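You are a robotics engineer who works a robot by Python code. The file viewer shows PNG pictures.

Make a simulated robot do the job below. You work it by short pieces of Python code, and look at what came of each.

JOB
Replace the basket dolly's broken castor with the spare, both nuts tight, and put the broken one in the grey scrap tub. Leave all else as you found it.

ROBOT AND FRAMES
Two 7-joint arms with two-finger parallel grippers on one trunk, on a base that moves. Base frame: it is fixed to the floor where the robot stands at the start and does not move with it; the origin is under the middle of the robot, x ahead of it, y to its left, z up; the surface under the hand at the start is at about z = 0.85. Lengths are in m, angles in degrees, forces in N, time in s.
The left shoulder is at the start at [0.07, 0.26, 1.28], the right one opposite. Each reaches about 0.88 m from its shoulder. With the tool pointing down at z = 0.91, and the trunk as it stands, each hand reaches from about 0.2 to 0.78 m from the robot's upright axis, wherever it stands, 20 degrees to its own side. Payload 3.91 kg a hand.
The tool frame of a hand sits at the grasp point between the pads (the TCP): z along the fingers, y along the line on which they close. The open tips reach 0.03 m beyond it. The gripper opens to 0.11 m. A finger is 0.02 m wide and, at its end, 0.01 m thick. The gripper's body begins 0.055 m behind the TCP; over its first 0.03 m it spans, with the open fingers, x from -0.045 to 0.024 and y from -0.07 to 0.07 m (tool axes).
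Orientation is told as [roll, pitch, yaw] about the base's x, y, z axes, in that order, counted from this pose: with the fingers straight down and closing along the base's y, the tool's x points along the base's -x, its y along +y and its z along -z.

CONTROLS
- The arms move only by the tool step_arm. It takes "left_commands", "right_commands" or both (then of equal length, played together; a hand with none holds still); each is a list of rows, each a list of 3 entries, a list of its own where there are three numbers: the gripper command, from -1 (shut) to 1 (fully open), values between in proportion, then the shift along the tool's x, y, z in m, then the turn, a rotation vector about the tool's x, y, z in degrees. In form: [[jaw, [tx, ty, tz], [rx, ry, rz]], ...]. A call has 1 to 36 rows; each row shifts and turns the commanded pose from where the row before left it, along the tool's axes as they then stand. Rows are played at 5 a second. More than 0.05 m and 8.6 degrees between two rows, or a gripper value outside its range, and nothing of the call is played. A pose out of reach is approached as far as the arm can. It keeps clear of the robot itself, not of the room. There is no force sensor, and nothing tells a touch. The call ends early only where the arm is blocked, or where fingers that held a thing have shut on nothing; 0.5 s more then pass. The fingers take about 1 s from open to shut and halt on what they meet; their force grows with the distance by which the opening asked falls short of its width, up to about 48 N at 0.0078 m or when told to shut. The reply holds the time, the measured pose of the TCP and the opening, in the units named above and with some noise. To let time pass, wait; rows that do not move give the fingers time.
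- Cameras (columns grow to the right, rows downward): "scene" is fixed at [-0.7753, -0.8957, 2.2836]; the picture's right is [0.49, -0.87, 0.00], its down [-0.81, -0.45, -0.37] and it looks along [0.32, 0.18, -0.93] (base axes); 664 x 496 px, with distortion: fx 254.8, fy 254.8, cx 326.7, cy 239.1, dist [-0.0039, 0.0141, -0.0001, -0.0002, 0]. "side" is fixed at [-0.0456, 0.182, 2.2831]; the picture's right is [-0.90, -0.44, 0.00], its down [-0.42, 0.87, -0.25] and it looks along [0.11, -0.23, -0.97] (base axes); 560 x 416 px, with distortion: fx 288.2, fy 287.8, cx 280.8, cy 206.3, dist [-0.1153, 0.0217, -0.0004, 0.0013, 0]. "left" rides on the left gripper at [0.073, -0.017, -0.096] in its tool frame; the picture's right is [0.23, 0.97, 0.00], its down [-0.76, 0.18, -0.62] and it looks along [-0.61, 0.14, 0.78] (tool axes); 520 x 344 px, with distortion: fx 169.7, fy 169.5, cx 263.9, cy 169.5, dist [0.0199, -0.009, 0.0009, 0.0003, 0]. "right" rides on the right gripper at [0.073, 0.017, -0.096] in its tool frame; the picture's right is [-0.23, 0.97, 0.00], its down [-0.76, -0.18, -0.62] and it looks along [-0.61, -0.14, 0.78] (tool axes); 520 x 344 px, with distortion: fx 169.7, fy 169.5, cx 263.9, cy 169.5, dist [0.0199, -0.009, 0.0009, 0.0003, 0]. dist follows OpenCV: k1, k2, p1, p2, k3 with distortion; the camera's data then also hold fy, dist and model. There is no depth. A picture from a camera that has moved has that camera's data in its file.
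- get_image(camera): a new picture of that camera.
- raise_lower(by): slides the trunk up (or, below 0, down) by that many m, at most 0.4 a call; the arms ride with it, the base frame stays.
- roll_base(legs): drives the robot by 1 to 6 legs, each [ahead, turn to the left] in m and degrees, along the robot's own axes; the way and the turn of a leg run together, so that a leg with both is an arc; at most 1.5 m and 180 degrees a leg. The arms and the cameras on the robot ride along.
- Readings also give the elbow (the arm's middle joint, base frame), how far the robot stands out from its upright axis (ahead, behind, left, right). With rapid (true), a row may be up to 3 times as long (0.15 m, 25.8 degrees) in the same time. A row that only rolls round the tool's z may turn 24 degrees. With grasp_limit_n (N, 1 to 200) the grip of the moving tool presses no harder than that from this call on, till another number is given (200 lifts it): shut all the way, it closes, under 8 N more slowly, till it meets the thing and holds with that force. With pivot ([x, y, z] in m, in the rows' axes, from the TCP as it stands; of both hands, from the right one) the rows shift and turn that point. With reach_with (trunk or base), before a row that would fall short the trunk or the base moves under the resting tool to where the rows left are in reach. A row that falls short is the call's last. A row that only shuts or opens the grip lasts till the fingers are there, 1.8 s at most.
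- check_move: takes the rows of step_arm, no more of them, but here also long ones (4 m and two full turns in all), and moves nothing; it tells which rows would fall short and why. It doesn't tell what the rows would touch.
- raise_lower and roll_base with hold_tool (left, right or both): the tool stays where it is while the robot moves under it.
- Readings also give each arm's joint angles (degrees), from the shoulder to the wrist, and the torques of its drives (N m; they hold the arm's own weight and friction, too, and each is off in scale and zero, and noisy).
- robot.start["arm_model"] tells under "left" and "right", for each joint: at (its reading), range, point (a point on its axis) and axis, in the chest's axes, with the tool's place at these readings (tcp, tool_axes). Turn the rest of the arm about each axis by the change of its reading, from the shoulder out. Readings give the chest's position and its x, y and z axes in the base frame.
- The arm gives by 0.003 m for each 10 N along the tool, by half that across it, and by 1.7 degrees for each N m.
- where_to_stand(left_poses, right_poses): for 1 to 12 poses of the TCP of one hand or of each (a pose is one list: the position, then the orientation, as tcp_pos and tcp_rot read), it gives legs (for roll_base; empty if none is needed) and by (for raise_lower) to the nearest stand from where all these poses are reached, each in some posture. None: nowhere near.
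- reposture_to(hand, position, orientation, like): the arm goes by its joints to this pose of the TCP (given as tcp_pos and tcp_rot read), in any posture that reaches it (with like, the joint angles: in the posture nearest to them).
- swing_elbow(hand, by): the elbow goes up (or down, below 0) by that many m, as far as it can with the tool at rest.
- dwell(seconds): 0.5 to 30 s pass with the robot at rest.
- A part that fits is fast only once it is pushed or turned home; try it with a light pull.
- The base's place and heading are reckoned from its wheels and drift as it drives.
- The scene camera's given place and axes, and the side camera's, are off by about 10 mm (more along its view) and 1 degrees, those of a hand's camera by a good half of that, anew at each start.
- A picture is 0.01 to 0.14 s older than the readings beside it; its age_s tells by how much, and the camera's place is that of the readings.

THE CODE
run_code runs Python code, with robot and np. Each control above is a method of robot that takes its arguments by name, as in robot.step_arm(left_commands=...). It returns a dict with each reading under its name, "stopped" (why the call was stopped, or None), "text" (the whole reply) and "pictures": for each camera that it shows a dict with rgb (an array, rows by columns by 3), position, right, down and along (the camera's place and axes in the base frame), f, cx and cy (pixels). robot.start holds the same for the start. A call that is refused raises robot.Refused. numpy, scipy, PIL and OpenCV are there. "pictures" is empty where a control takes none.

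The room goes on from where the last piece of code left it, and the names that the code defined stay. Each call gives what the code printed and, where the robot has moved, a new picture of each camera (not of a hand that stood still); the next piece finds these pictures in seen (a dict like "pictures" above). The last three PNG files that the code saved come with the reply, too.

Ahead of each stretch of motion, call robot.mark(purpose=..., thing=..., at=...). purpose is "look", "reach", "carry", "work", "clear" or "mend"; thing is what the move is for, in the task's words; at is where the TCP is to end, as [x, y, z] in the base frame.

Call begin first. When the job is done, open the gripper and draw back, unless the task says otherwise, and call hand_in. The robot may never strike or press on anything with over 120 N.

Request:
begin()

```text
The code runs in /workdir/runs/start0.
clock: 0.0
left_tcp_pos: [0.5735, 0.2683, 1.0097]
left_tcp_rot: [0.0, 0.0, 0.0]
left_opening: 0.1099
left_joint angles: [110.9, -23.5, 132.5, 91.7, 55.7, 18.2, -156.6]
left_joint torques: [24.33, 2.27, -4.56, -2.63, 0.1, -0.06, -0.12]
left_elbow: [0.409, 0.1335, 1.3859]
right_tcp_pos: [0.5768, -0.2311, 1.064]
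right_tcp_rot: [0.0, 0.0, 0.0]
right_opening: 0.11
right_joint angles: [102.7, 26.5, -102.9, 86.1, -83.6, 11.8, 149.0]
right_joint torques: [18.76, -1.94, 2.46, 0.16, 0.06, 0.09, 0.21]
right_elbow: [0.4151, -0.4, 1.3488]
trunk travel left (down, up): [-0.79, 0.15]
robot x, y, heading: [0.0011, -0.0034, 0.1]
stands out: [0.631, 0.284, 0.339, 0.478]
chest position: [-0.0, -0.0005, 1.2801]
chest axes: [[1.0, 0.0, -0.0002], [0.0, 1.0, 0.0001], [0.0002, -0.0001, 1.0]]
at 0 s; pictures: scene, right, left, side
```

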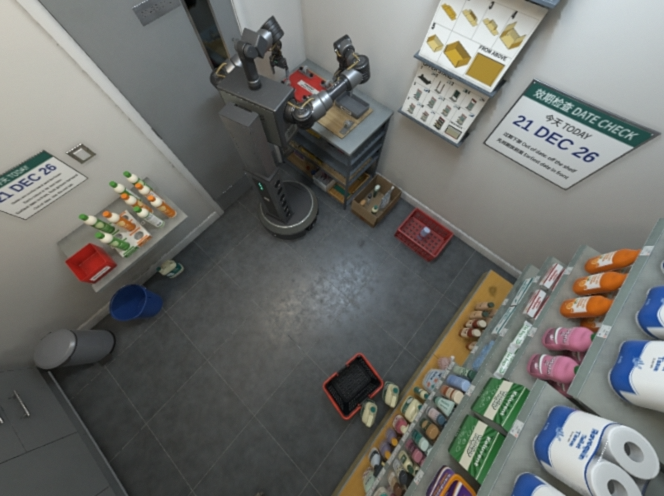

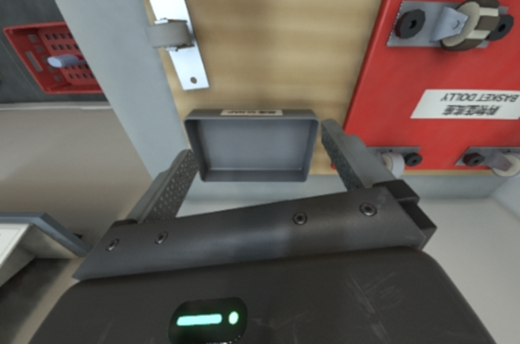

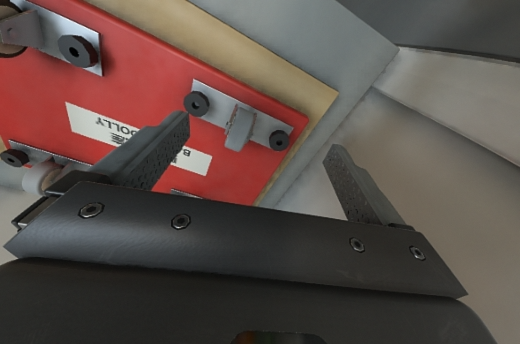

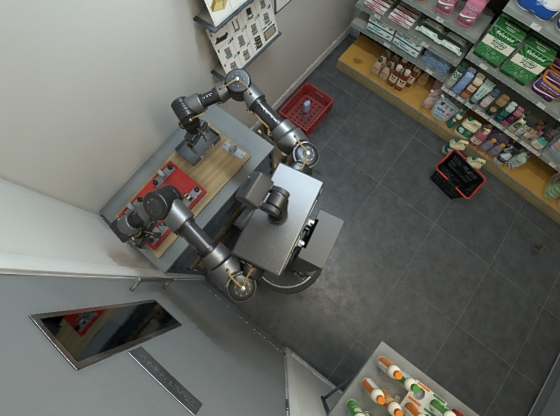

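```python
from PIL import Image
import cv2
S=robot.start
print(S.keys())
P=S['pictures']
for k,p in P.items():
    print(k,{a:b for a,b in p.items() if a!='rgb'})
def sv(p,name,box=None,s=3):
    im=Image.fromarray(p['rgb'] if isinstance(p,dict) else p)
    if box: im=im.crop(box)
    im=im.resize((int(im.width*s),int(im.height*s)),Image.LANCZOS); im.save(name)
sv(P['right'],'r.png');sv(P['left'],'l.png');sv(P['side'],'s.png',(90,90,290,290),6)
print(S['arm_model'])
```

```text
dict_keys(['stopped', 'text', 'clock', 'left_tcp_pos', 'left_tcp_rot', 'left_opening', 'left_joint angles', 'left_joint torques', 'left_elbow', 'right_tcp_pos', 'right_tcp_rot', 'right_opening', 'right_joint angles', 'right_joint torques', 'right_elbow', 'trunk travel left (down, up)', 'robot x, y, heading', 'stands out', 'chest position', 'chest axes', 'pictures', 'arm_model'])
scene {'position': array([-0.7753, -0.8957,  2.2836]), 'right': array([ 0.4878, -0.873 ,  0.    ]), 'down': array([-0.8122, -0.4538, -0.3665]), 'along': array([ 0.3199,  0.1788, -0.9304]), 'f': 254.8, 'cx': 326.7, 'cy': 239.1, 'fy': 254.8, 'dist': array([-0.0039,  0.0141, -0.0001, -0.0002,  0.    ]), 'model': 'radial', 'age_s': 0.047}
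right {'position': array([ 0.5044, -0.2135,  1.1616]), 'right': array([0.2276, 0.9738, 0.0016]), 'down': array([ 0.7611, -0.1789,  0.6235]), 'along': array([ 0.6074, -0.1407, -0.7818]), 'f': 169.7, 'cx': 263.9, 'cy': 169.5, 'fy': 169.5, 'dist': array([ 0.0199, -0.009 ,  0.0009,  0.0003,  0.    ]), 'model': 'radial', 'age_s': 0.034}
left {'position': array([0.501 , 0.2525, 1.1049]), 'right': array([-0.2266,  0.974 , -0.0012]), 'down': array([0.7616, 0.1779, 0.6232]), 'along': array([ 0.6072,  0.1403, -0.7821]), 'f': 169.7, 'cx': 263.9, 'cy': 169.5, 'fy': 169.5, 'dist': array([ 0.0199, -0.009 ,  0.0009,  0.0003,  0.    ]), 'model': 'radial', 'age_s': 0.026}
side {'position': array([-0.0456,  0.182 ,  2.2831]), 'right': array([-0.8995, -0.437 ,  0.    ]), 'down': array([-0.423 ,  0.8707, -0.2508]), 'along': array([ 0.1096, -0.2256, -0.968 ]), 'f': 288.2, 'cx': 280.8, 'cy': 206.3, 'fy': 287.8, 'dist': array([-0.1153,  0.0217, -0.0004,  0.0013,  0.    ]), 'model': 'radial', 'age_s': 0.036}
{'left': {'at': [110.92, -23.49, 132.48, 91.72, 55.7, 18.16, -156.56], 'range': [[-66.0, 170.0], [-23.0, 147.0], [-147.0, 147.0], [2.0, 144.0], [-84.0, 84.0], [-115.0, 115.0], [-172.0, 172.0]], 'point': [[0.0697, 0.1879, 0.0001], [0.0697, 0.2602, 0.0001], [0.167, 0.215, 0.0373], [0.4099, 0.1304, 0.1077], [0.5506, 0.2783, -0.0069], [0.5727, 0.2687, -0.0805], [0.5727, 0.2687, -0.1355]], 'axis': [[0.0, -1.0, 0.0001], [-0.3572, 0.0001, 0.934], [-0.8566, 0.3986, -0.3276], [-0.012, 0.6194, 0.7849], [-0.8717, 0.3781, -0.3117], [0.3979, 0.9174, -0.0001], [0.0, 0.0001, 1.0]], 'slides': [False, False, False, False, False, False, False], 'tcp': [0.5727, 0.2687, -0.2705], 'tool_axes': [[-1.0, 0.0002, 0.0], [0.0002, 1.0, -0.0001], [0.0, -0.0001, -1.0]]}, 'right': {'at': [102.68, 26.49, -102.86, 86.15, -83.65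, 11.78, 149.03], 'range': [[-66.0, 170.0], [-23.0, 147.0], [-147.0, 147.0], [2.0, 144.0], [-84.0, 84.0], [-115.0, 115.0], [-172.0, 172.0]], 'point': [[0.0697, -0.1877, 0.0001], [0.0697, -0.2601, 0.0001], [0.1688, -0.3107, 0.0224], [0.4148, -0.4018, 0.0708], [0.564, -0.2223, 0.052], [0.5776, -0.2305, -0.0239], [0.5776, -0.2305, -0.0789]], 'axis': [[0.0, -1.0, 0.0001], [0.2197, -0.0001, -0.9756], [0.8731, -0.4461, 0.1967], [-0.1173, 0.1992, 0.9729], [0.8394, -0.5037, 0.2044], [0.5145, 0.8575, 0.0002], [0.0003, 0.0001, -1.0]], 'slides': [False, False, False, False, False, False, False], 'tcp': [0.5776, -0.2305, -0.2139], 'tool_axes': [[-1.0, 0.0, -0.0003], [0.0, 1.0, 0.0001], [0.0003, 0.0001, -1.0]]}}
at 0 s; pictures: r.png, l.png, s.png
```

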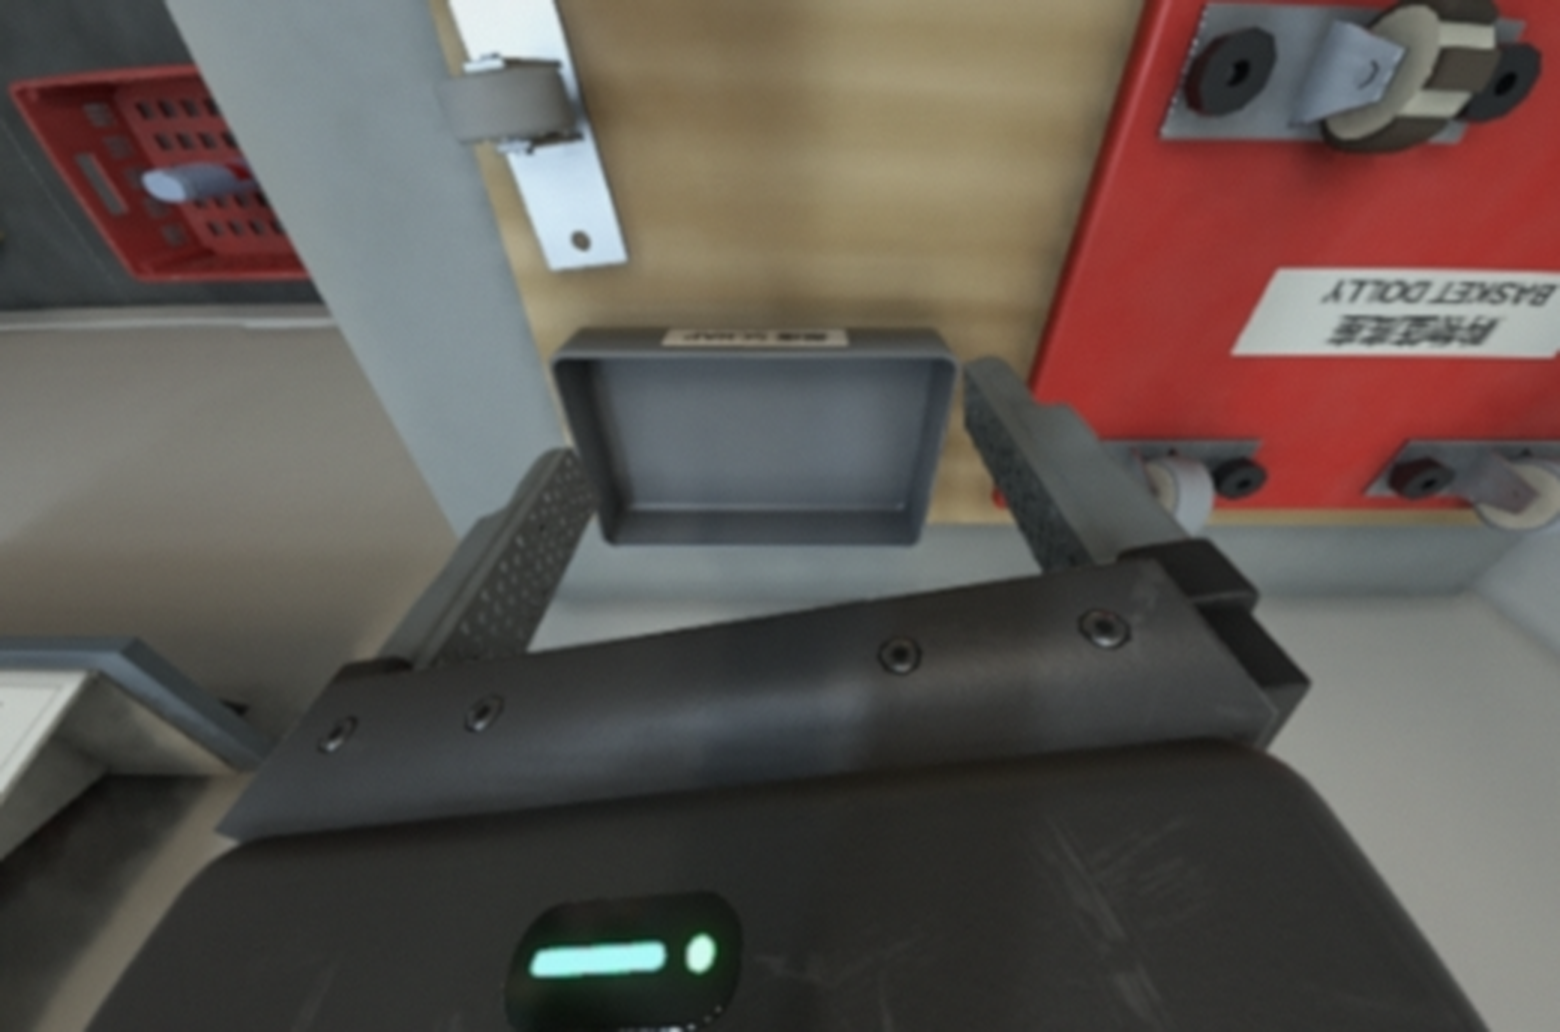

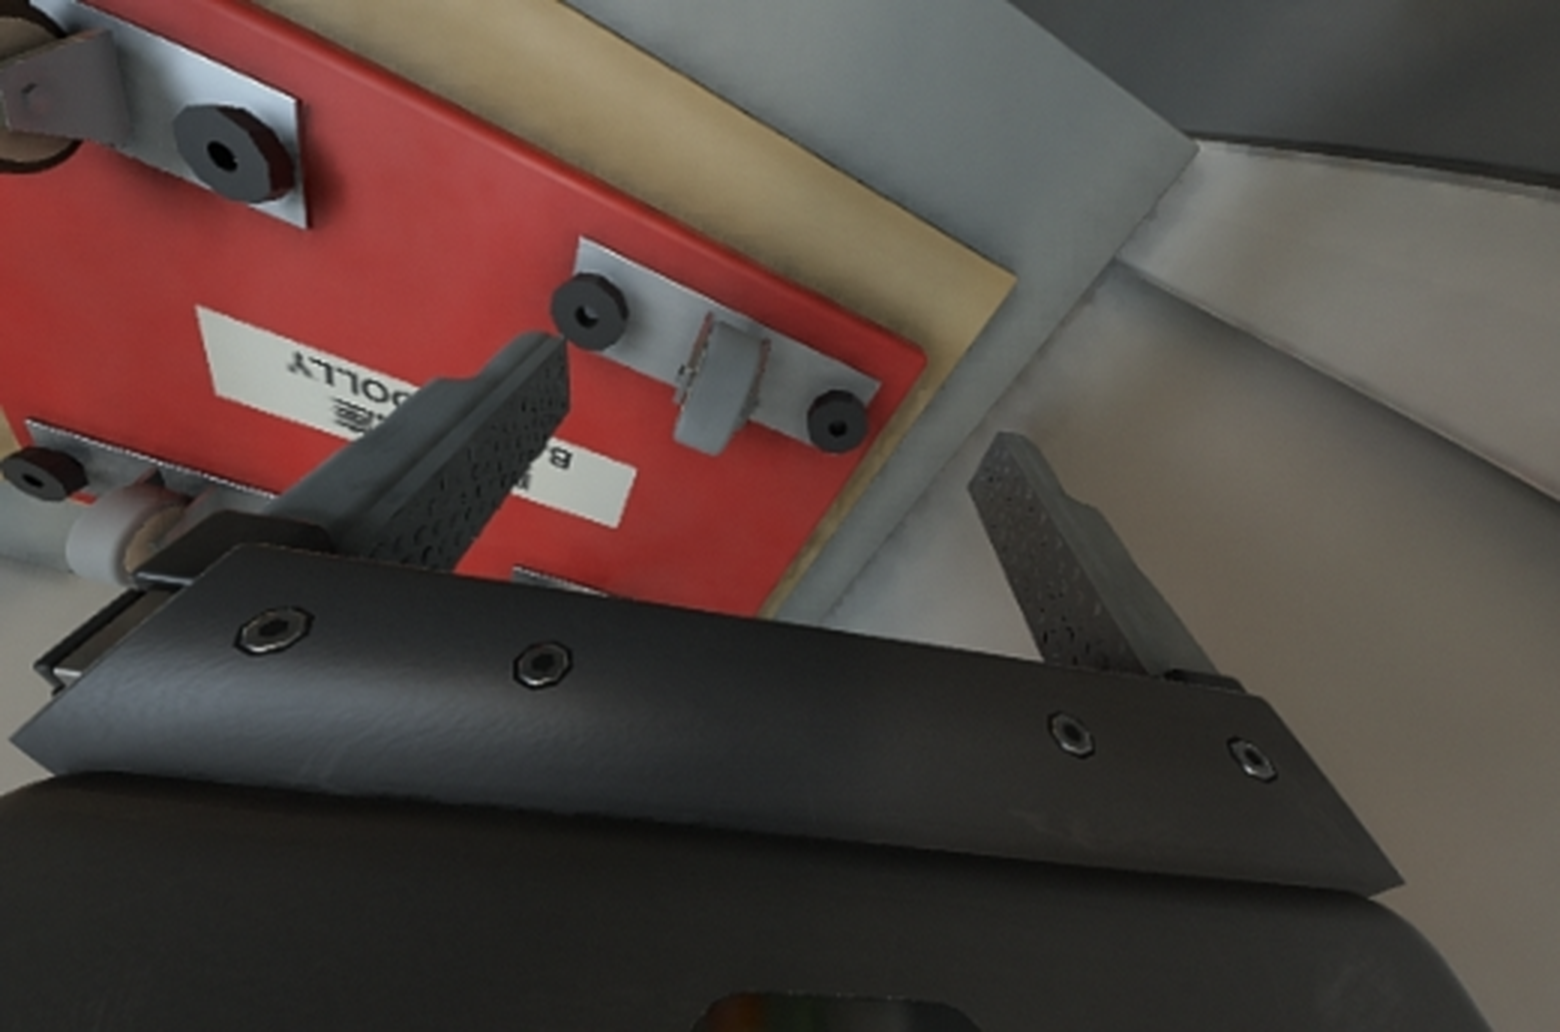

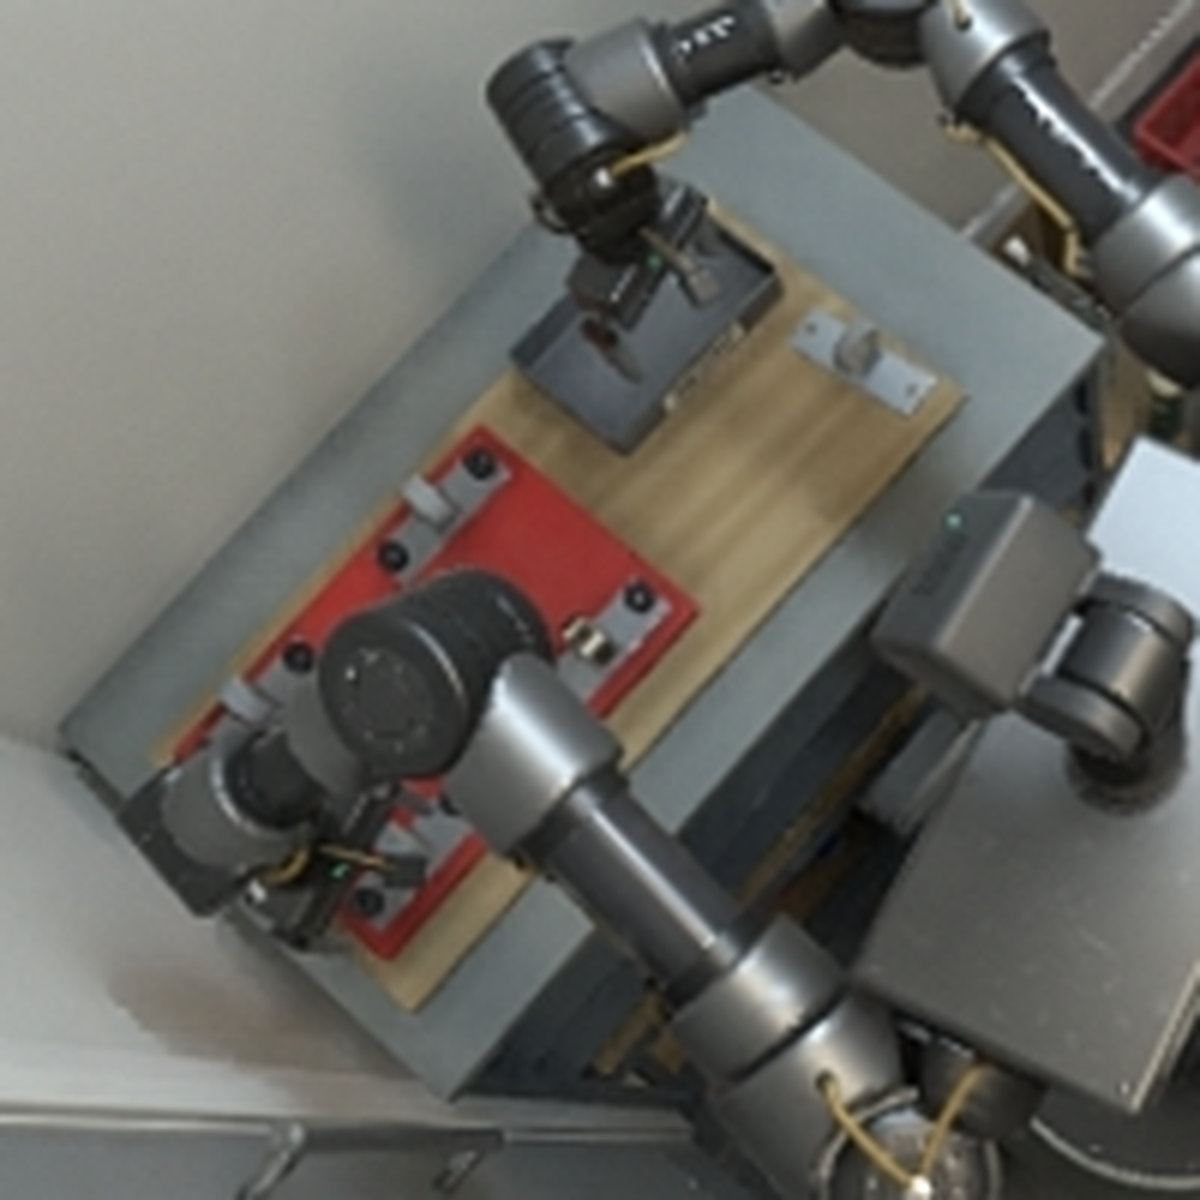

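```python
from scipy.spatial.transform import Rotation as Rot
def K(p): return np.array([[p['f'],0,p['cx']],[0,p['fy'],p['cy']],[0,0,1.]])
def RC(p): return np.stack([p['right'],p['down'],p['along']],1)
def ray(p,uv):
    n=cv2.undistortPoints(np.array([[uv]],float),K(p),np.array(p['dist'],float))[0,0]
    d=RC(p)@np.array([n[0],n[1],1.]); return np.array(p['position']),d/np.linalg.norm(d)
def onz(p,uv,z):
    o,d=ray(p,uv); return o+d*(z-o[2])/d[2]
def tri(obs):
    A=np.zeros((3,3));b=np.zeros(3);rs=[ray(p,uv) for p,uv in obs]
    for o,d in rs:
        M=np.eye(3)-np.outer(d,d);A+=M;b+=M@o
    x=np.linalg.solve(A,b)
    return x,[round(float(np.linalg.norm(np.cross(x-o,d))),4) for o,d in rs]
def proj(p,X):
    X=np.atleast_2d(X).astype(float); c=(X-p['position'])@RC(p)
    uv,_=cv2.projectPoints(c,np.zeros(3),np.zeros(3),K(p),np.array(p['dist'],float)); return uv[:,0]
np.set_printoptions(precision=4,suppress=True)
def u3(x,y,s=3,o=(0,0)): return ((x+.5)/s-.5+o[0],(y+.5)/s-.5+o[1])
R_,L_,Sd=P['right'],P['left'],P['side']
sd=lambda x,y:u3(x,y,6,(90,90))
print('nutB',tri([(R_,u3(1508,82)),(L_,u3(222,155))]))
print('label c1',tri([(R_,u3(1277,268)),(L_,u3(197,305))]))
print('label c2',tri([(R_,u3(1231,353)),(L_,u3(214,394))]))
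print('nut far',tri([(R_,u3(1241,479)),(L_,u3(32,480))]))
print('nutA',tri([(R_,u3(1238,72)),(Sd,sd(640,597))]))
print('nut nl2',tri([(L_,u3(837,428)),(Sd,sd(368,903))]))
print('spare hole',tri([(R_,u3(581,240)),(Sd,sd(811,329))]))
print('corner',tri([(L_,u3(1017,279)),(Sd,sd(412,1010))]))
def ortho(p,z,xr,yr,res=0.0005):
    xs=np.arange(xr[1],xr[0],-res);ys=np.arange(yr[1],yr[0],-res)
    Y,X=np.meshgrid(ys,xs);pts=np.stack([X.ravel(),Y.ravel(),np.full(X.size,z)],1)
    uv=proj(p,pts).reshape(X.shape+(2,)).astype(np.float32)
    return cv2.remap(p['rgb'],uv[...,0],uv[...,1],cv2.INTER_CUBIC)
def grid(im,xr,yr,res,step=0.05):
    im=im.copy()
    for x in np.arange(np.ceil(xr[0]/step)*step,xr[1],step):
        r=int(round((xr[1]-x)/res));cv2.line(im,(0,r),(12,r),(255,255,0),1);cv2.putText(im,'%.3f'%x,(14,r+4),0,0.4,(255,255,0))
        for y in np.arange(np.ceil(yr[0]/step)*step,yr[1],step):
            c=int(round((yr[1]-y)/res));cv2.drawMarker(im,(c,r),(0,255,255),0,5)
    for y in np.arange(np.ceil(yr[0]/step)*step,yr[1],step):
        c=int(round((yr[1]-y)/res));cv2.putText(im,'%.3f'%y,(c-18,12),0,0.4,(255,255,0))
    return im
xr,yr=(0.25,0.85),(-0.5,0.45)
Image.fromarray(grid(ortho(Sd,0.86,xr,yr,0.0007),xr,yr,0.0007)).save('a.png')
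Image.fromarray(grid(ortho(R_,0.86,xr,yr,0.0007),xr,yr,0.0007)).save('b.png')
sv(P['scene'],'c.png',(240,10,410,180),7)
```

```text
nutB (array([0.5594, 0.0686, 0.8966]), [0.0016, 0.0016])
label c1 (array([0.6275, 0.0156, 0.8752]), [0.0004, 0.0004])
label c2 (array([0.6719, 0.0052, 0.8762]), [0.0003, 0.0003])
nut far (array([ 0.6967, -0.0256,  0.9403]), [0.0098, 0.0098])
nutA (array([ 0.5388, -0.0358,  0.8914]), [0.0029, 0.0029])
nut nl2 (array([0.6055, 0.2952, 0.9111]), [0.002, 0.002])
spare hole (array([ 0.5314, -0.3209,  0.891 ]), [0.0018, 0.0018])
corner (array([0.5364, 0.3535, 0.888 ]), [0.0024, 0.0024])
at 0 s; pictures: a.png, b.png, c.png
```

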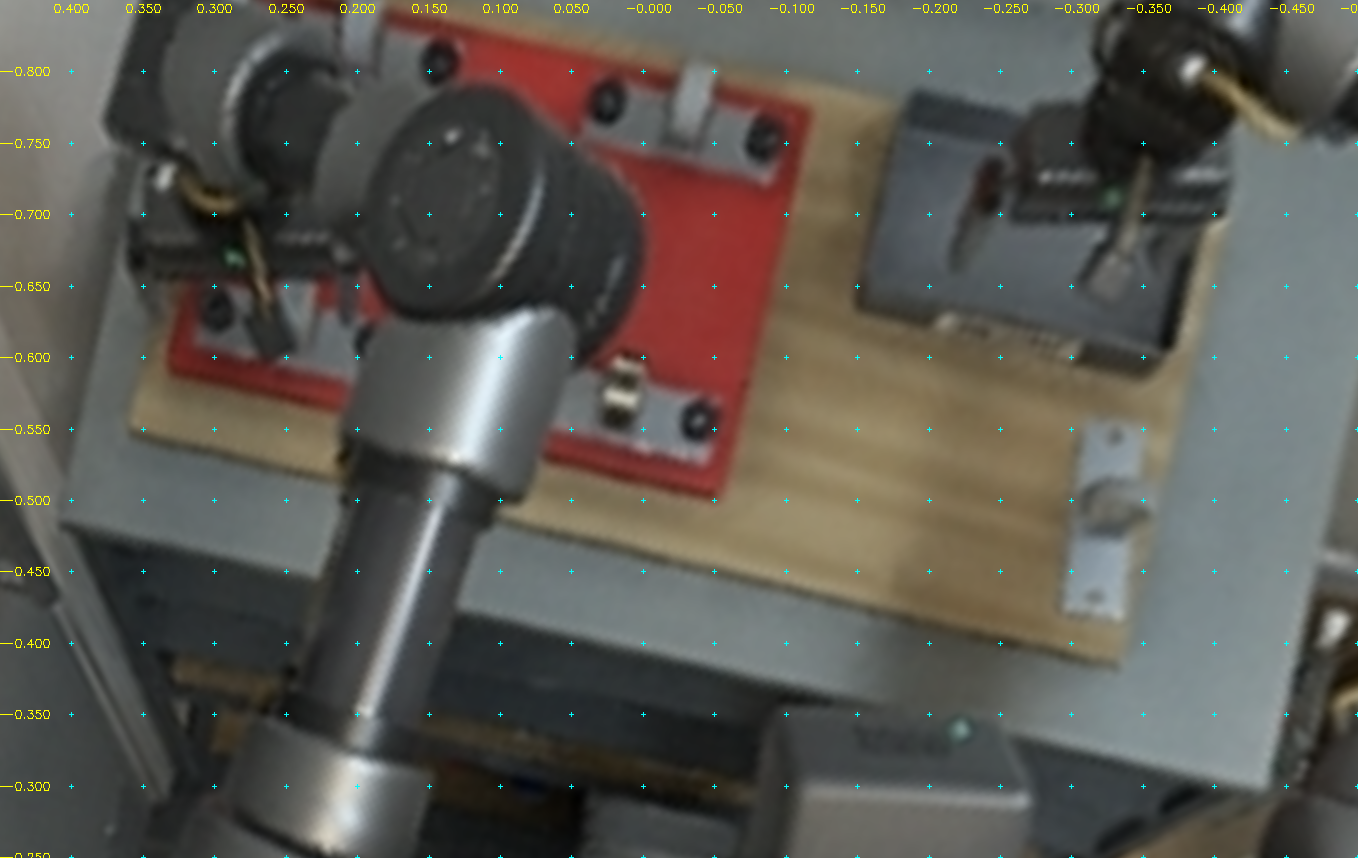

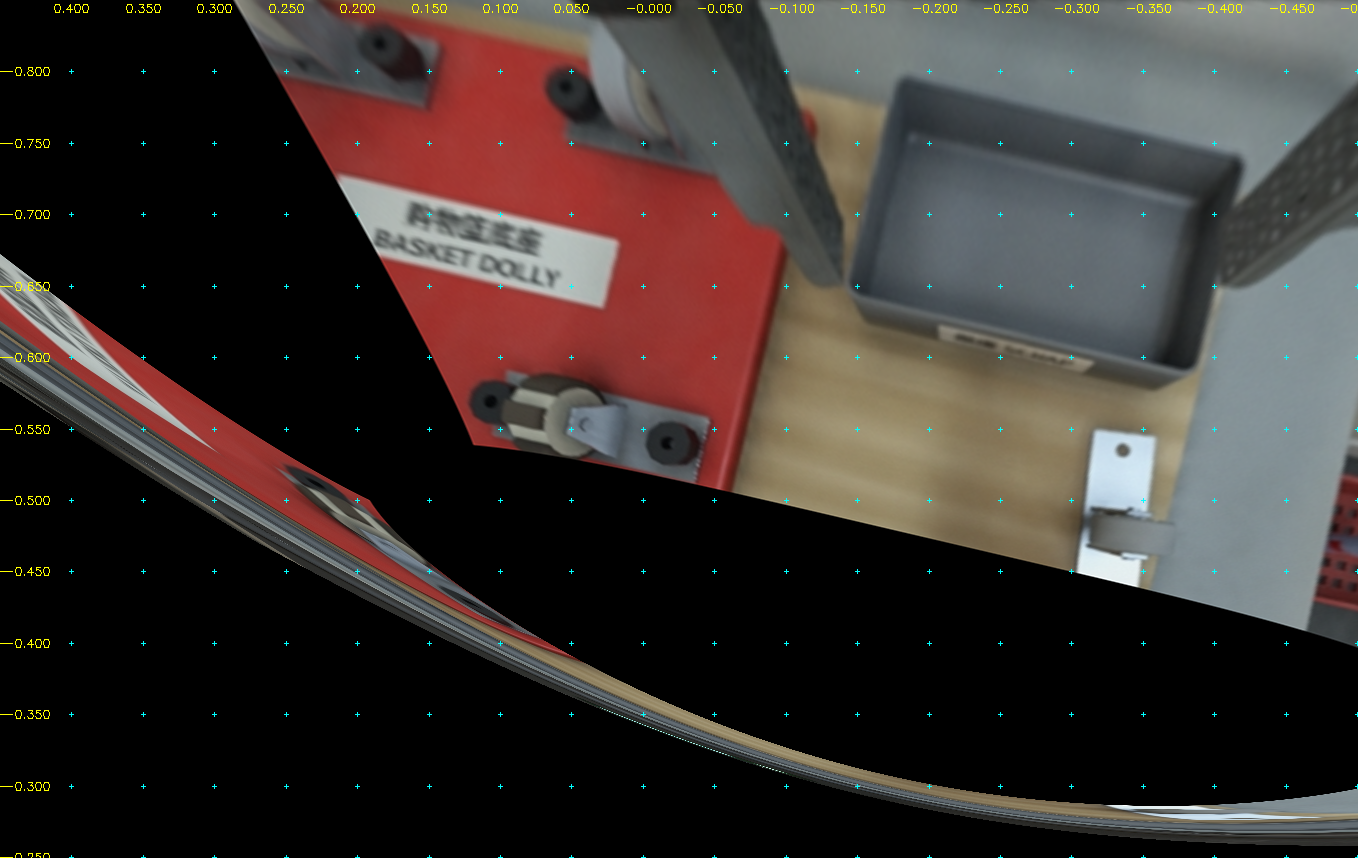

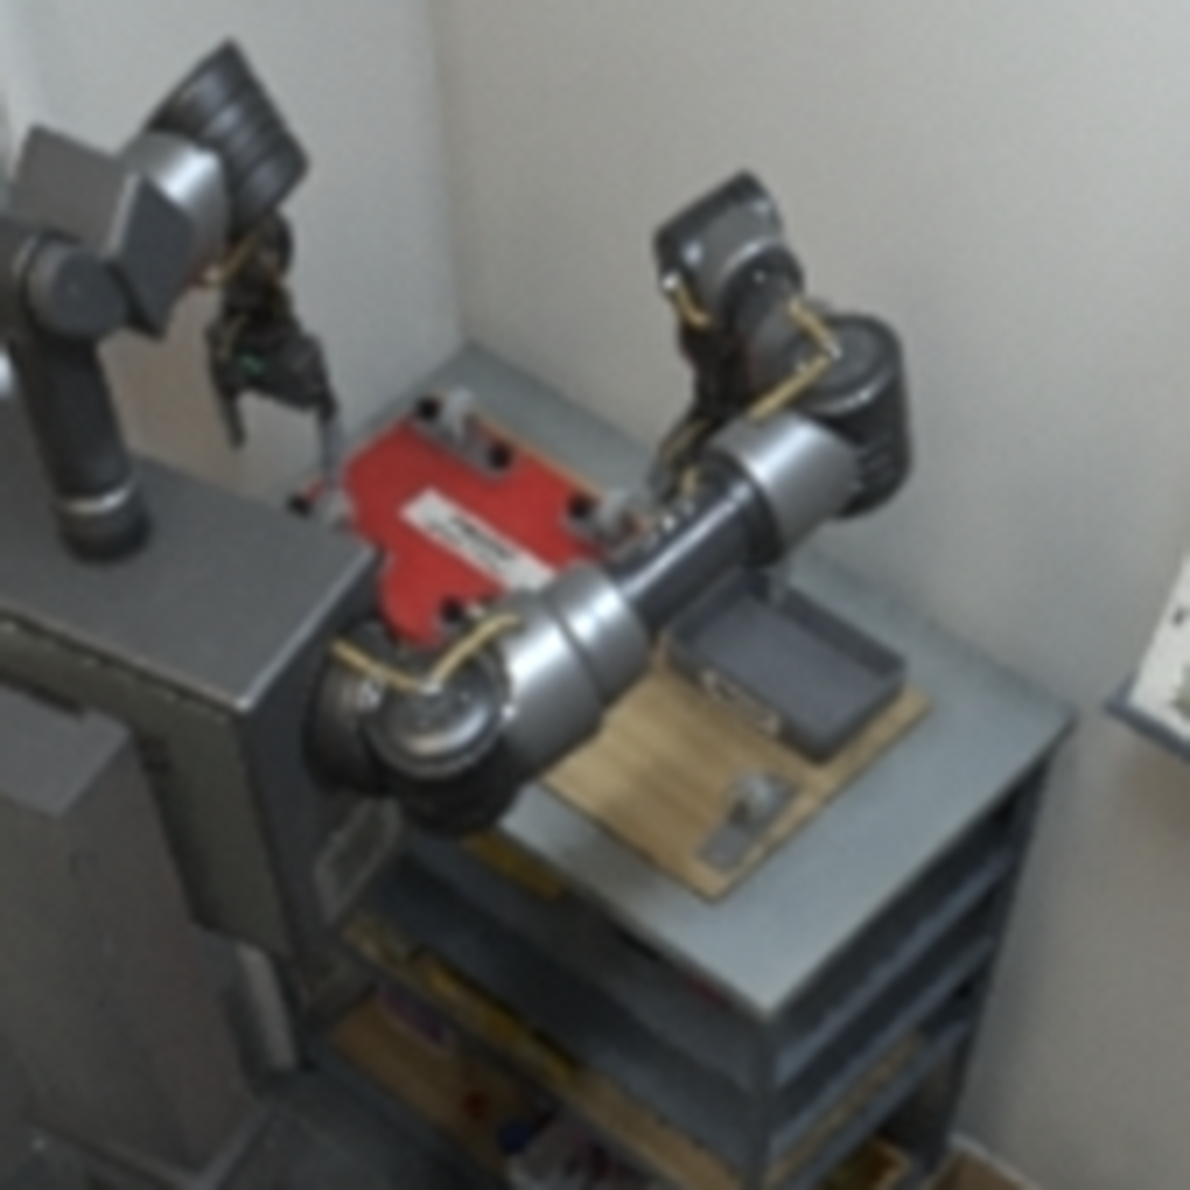

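```python
R0=np.diag([-1.,1,-1])
def Rof(rpy): return Rot.from_euler('xyz',rpy,degrees=True).as_matrix()@R0
def snap(cam,n=6):
    rs=[robot.get_image(camera=cam) for _ in range(n)]
    ps=[r['pictures'][cam] for r in rs]
    p=dict(ps[0]); p['rgb']=np.mean([q['rgb'] for q in ps],0).round().astype(np.uint8)
    for k in('position','right','down','along'): p[k]=np.mean([q[k] for q in ps],0)
    if cam in('left','right') and cam+'_tcp_pos' in rs[0]:
        p['tcp']=np.mean([r[cam+'_tcp_pos'] for r in rs],0)
        p['Rt']=Rot.from_matrix([Rof(r[cam+'_tcp_rot']) for r in rs]).mean().as_matrix()
    p['last']=rs[-1]
    return p
r=robot.get_image(camera='right');print(r['text'],r.keys())
R1=snap('right');L1=snap('left');S1=snap('side');C1=snap('scene')
print(R1['position'],L1['position'])
def toolplane(p,tcp,Rt,x=0.01,res=0.0002):
    ys=np.arange(-0.11,0.11,res);zs=np.arange(-0.07,0.05,res)
    Y,Z=np.meshgrid(ys,zs);pts=np.stack([np.full(Y.size,x),Y.ravel(),Z.ravel()],1)@Rt.T+tcp
    uv=proj(p,pts).reshape(Y.shape+(2,)).astype(np.float32)
    im=cv2.remap(p['rgb'],uv[...,0],uv[...,1],cv2.INTER_CUBIC)
    for y in np.arange(-0.11,0.11,0.01):
        for z in np.arange(-0.07,0.05,0.01):
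            cv2.drawMarker(im,(int(round((y+.11)/res)),int(round((z+.07)/res))),(255,255,0) if abs(y)<1e-6 or abs(z)<1e-6 else (0,255,255),0,5)
    return im
Image.fromarray(toolplane(L1,np.array(S['left_tcp_pos']),R0)).save('a.png')
sv(R1,'b.png',(370,0,520,70),10)
sv(L1,'c.png',(0,0,310,165),5)
```

```text
taken dict_keys(['stopped', 'text', 'taken', 'pictures'])
[ 0.5044 -0.2135  1.1616] [0.501  0.2525 1.1049]
at 0 s; pictures: a.png, b.png, c.png
```

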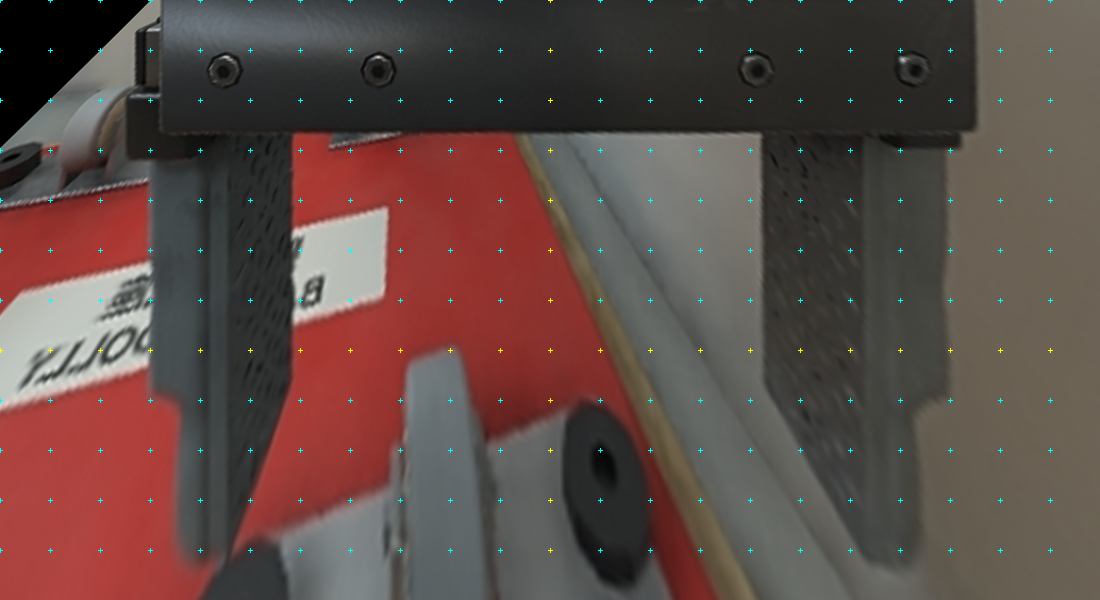

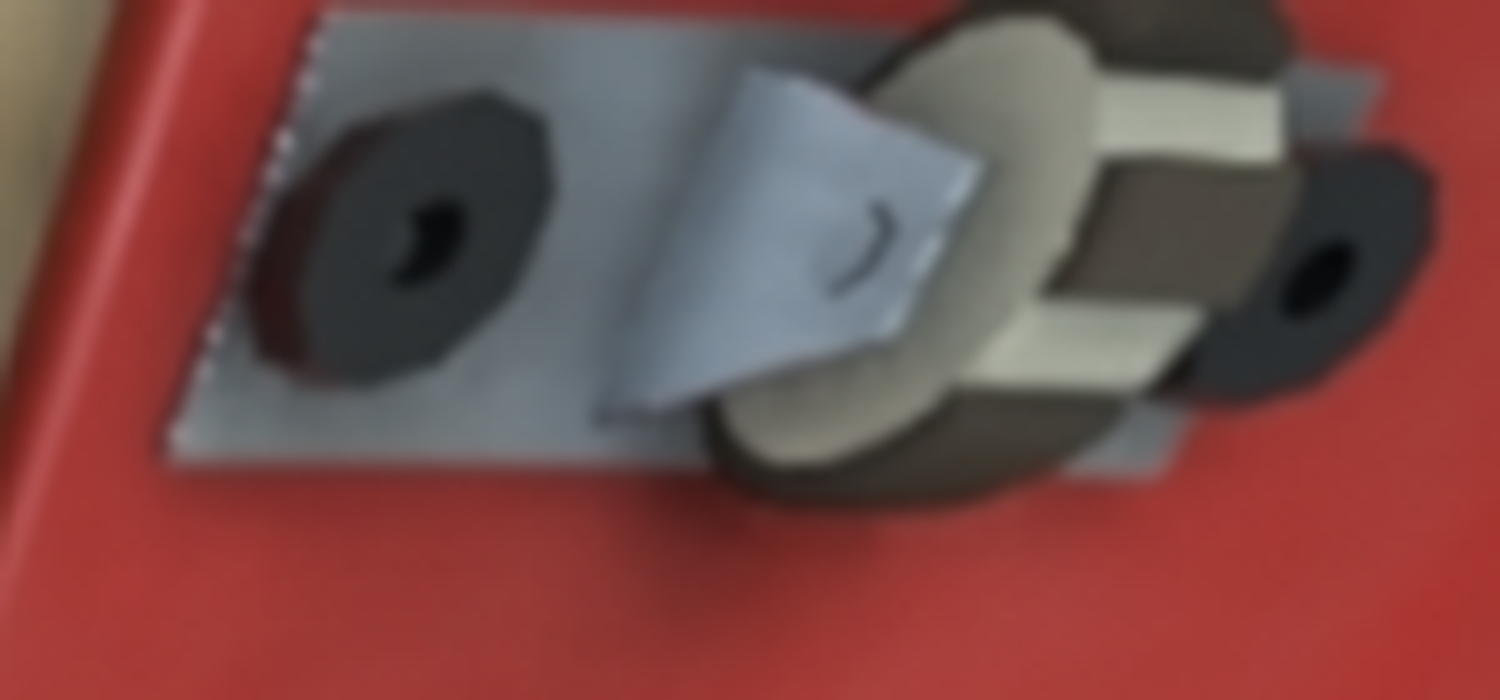

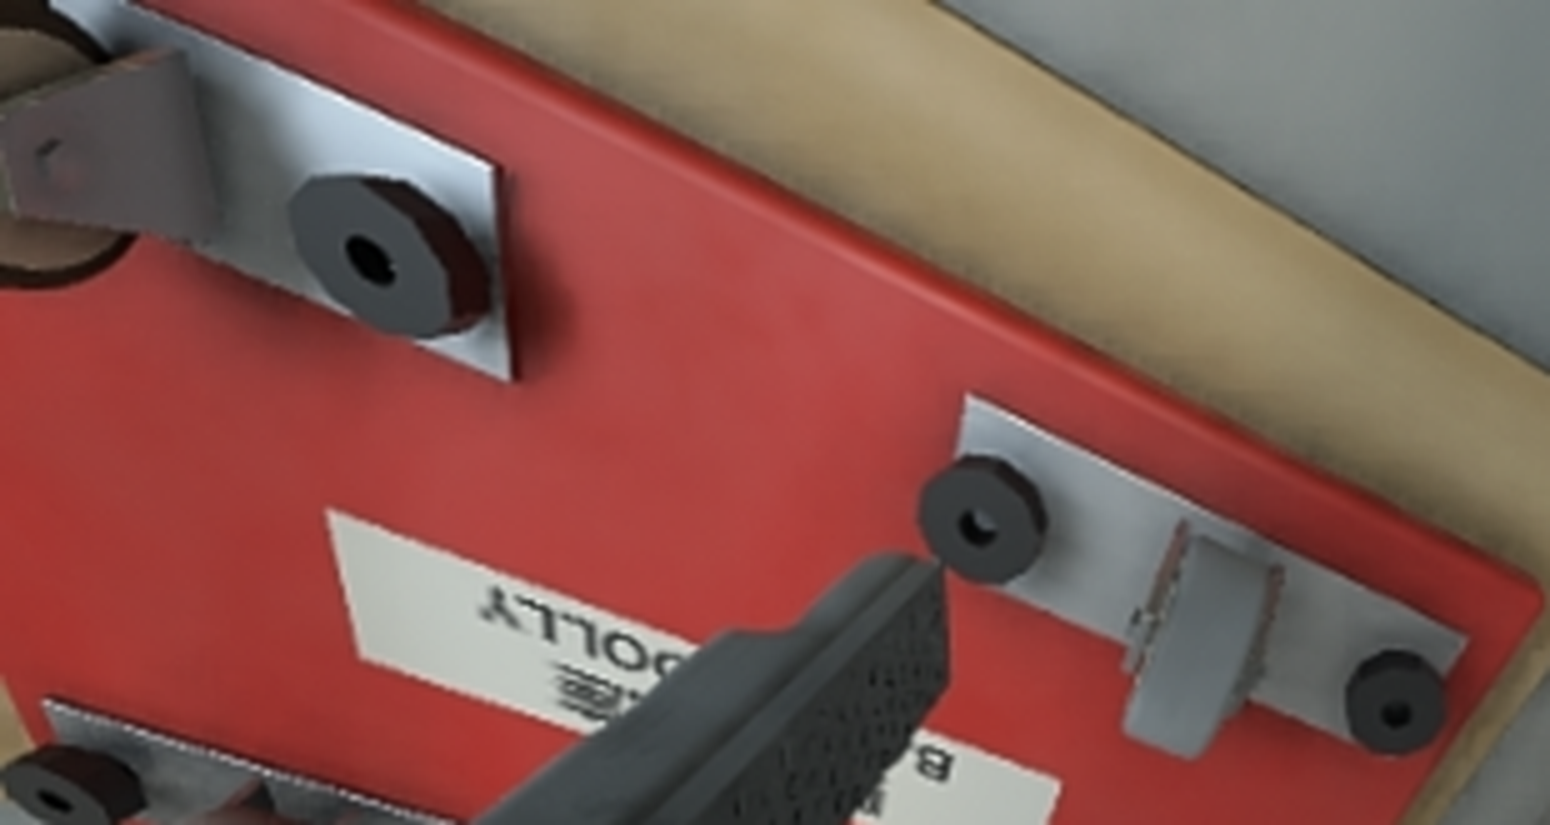

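```python
Image.fromarray(toolplane(R1,np.array(S['right_tcp_pos']),R0)).save('a.png')
sv(R1,'b.png',(110,105,420,235),5)
sv(L1,'c.png',(70,100,430,240),4.5)
def rows_to(p0,Ra,p1,Rb,j0,j1,n):
    rv=Rot.from_matrix(Ra.T@Rb).as_rotvec()/n; out=[];Rc=Ra.copy();dp=(np.array(p1)-p0)/n
    for i in range(n):
        out.append([float(j0+(j1-j0)*(i+1)/n),(Rc.T@dp).tolist(),np.degrees(rv).tolist()]);Rc=Rc@Rot.from_rotvec(rv).as_matrix()
    return out
rr=rows_to(np.array(S['right_tcp_pos']),R0,[0.538,-0.037,0.91],R0,1,0,1)
print(robot.check_move(right_commands=rr+[[0,[0,0,0],[0,0,-20]]]*18)['text'])
print(robot.check_move(right_commands=rr+[[0,[0,0,0],[0,0,10]]]*18)['text'])
ll=rows_to(np.array(S['left_tcp_pos']),R0,[0.56,0.069,0.91],R0,1,0,1)
print(robot.check_move(left_commands=ll+[[0,[0,0,0],[0,0,-20]]]*18)['text'])
print(robot.check_move(left_commands=ll+[[0,[0,0,0],[0,0,10]]]*18)['text'])
```

```text
every row is in reach
right hand would fall short: row 3, 4, 5, 6, 7, 8, 9, 10, 11, 12, 13, 14, 15, 16, 17, 18, 19 (row 3: joint 5, 7 at its end (1 is at the shoulder); short by 0.002 m and 6.0 degrees; another posture of the arm reaches the last pose; with reach_with the robot looks for a place from which the rows are in reach)
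left hand would fall short: row 1, 2, 3, 4, 5, 6, 7, 8, 9, 10, 11, 12, 13, 14, 15, 16, 17, 18, 19 (row 1: the arm would meet the robot's body; short by 0.188 m and 0.0 degrees; another posture of the arm reaches the last pose; with reach_with the robot looks for a place from which the rows are in reach)
left hand would fall short: row 1, 2, 3, 4, 5, 6, 7, 8, 9, 10, 11, 12, 13, 14, 15, 16, 17, 18, 19 (row 1: the arm would meet the robot's body; short by 0.188 m and 0.0 degrees; another posture of the arm reaches the last pose; with reach_with the robot looks for a place from which the rows are in reach)
at 0 s; pictures: scene, side, a.png, b.png, c.png
```

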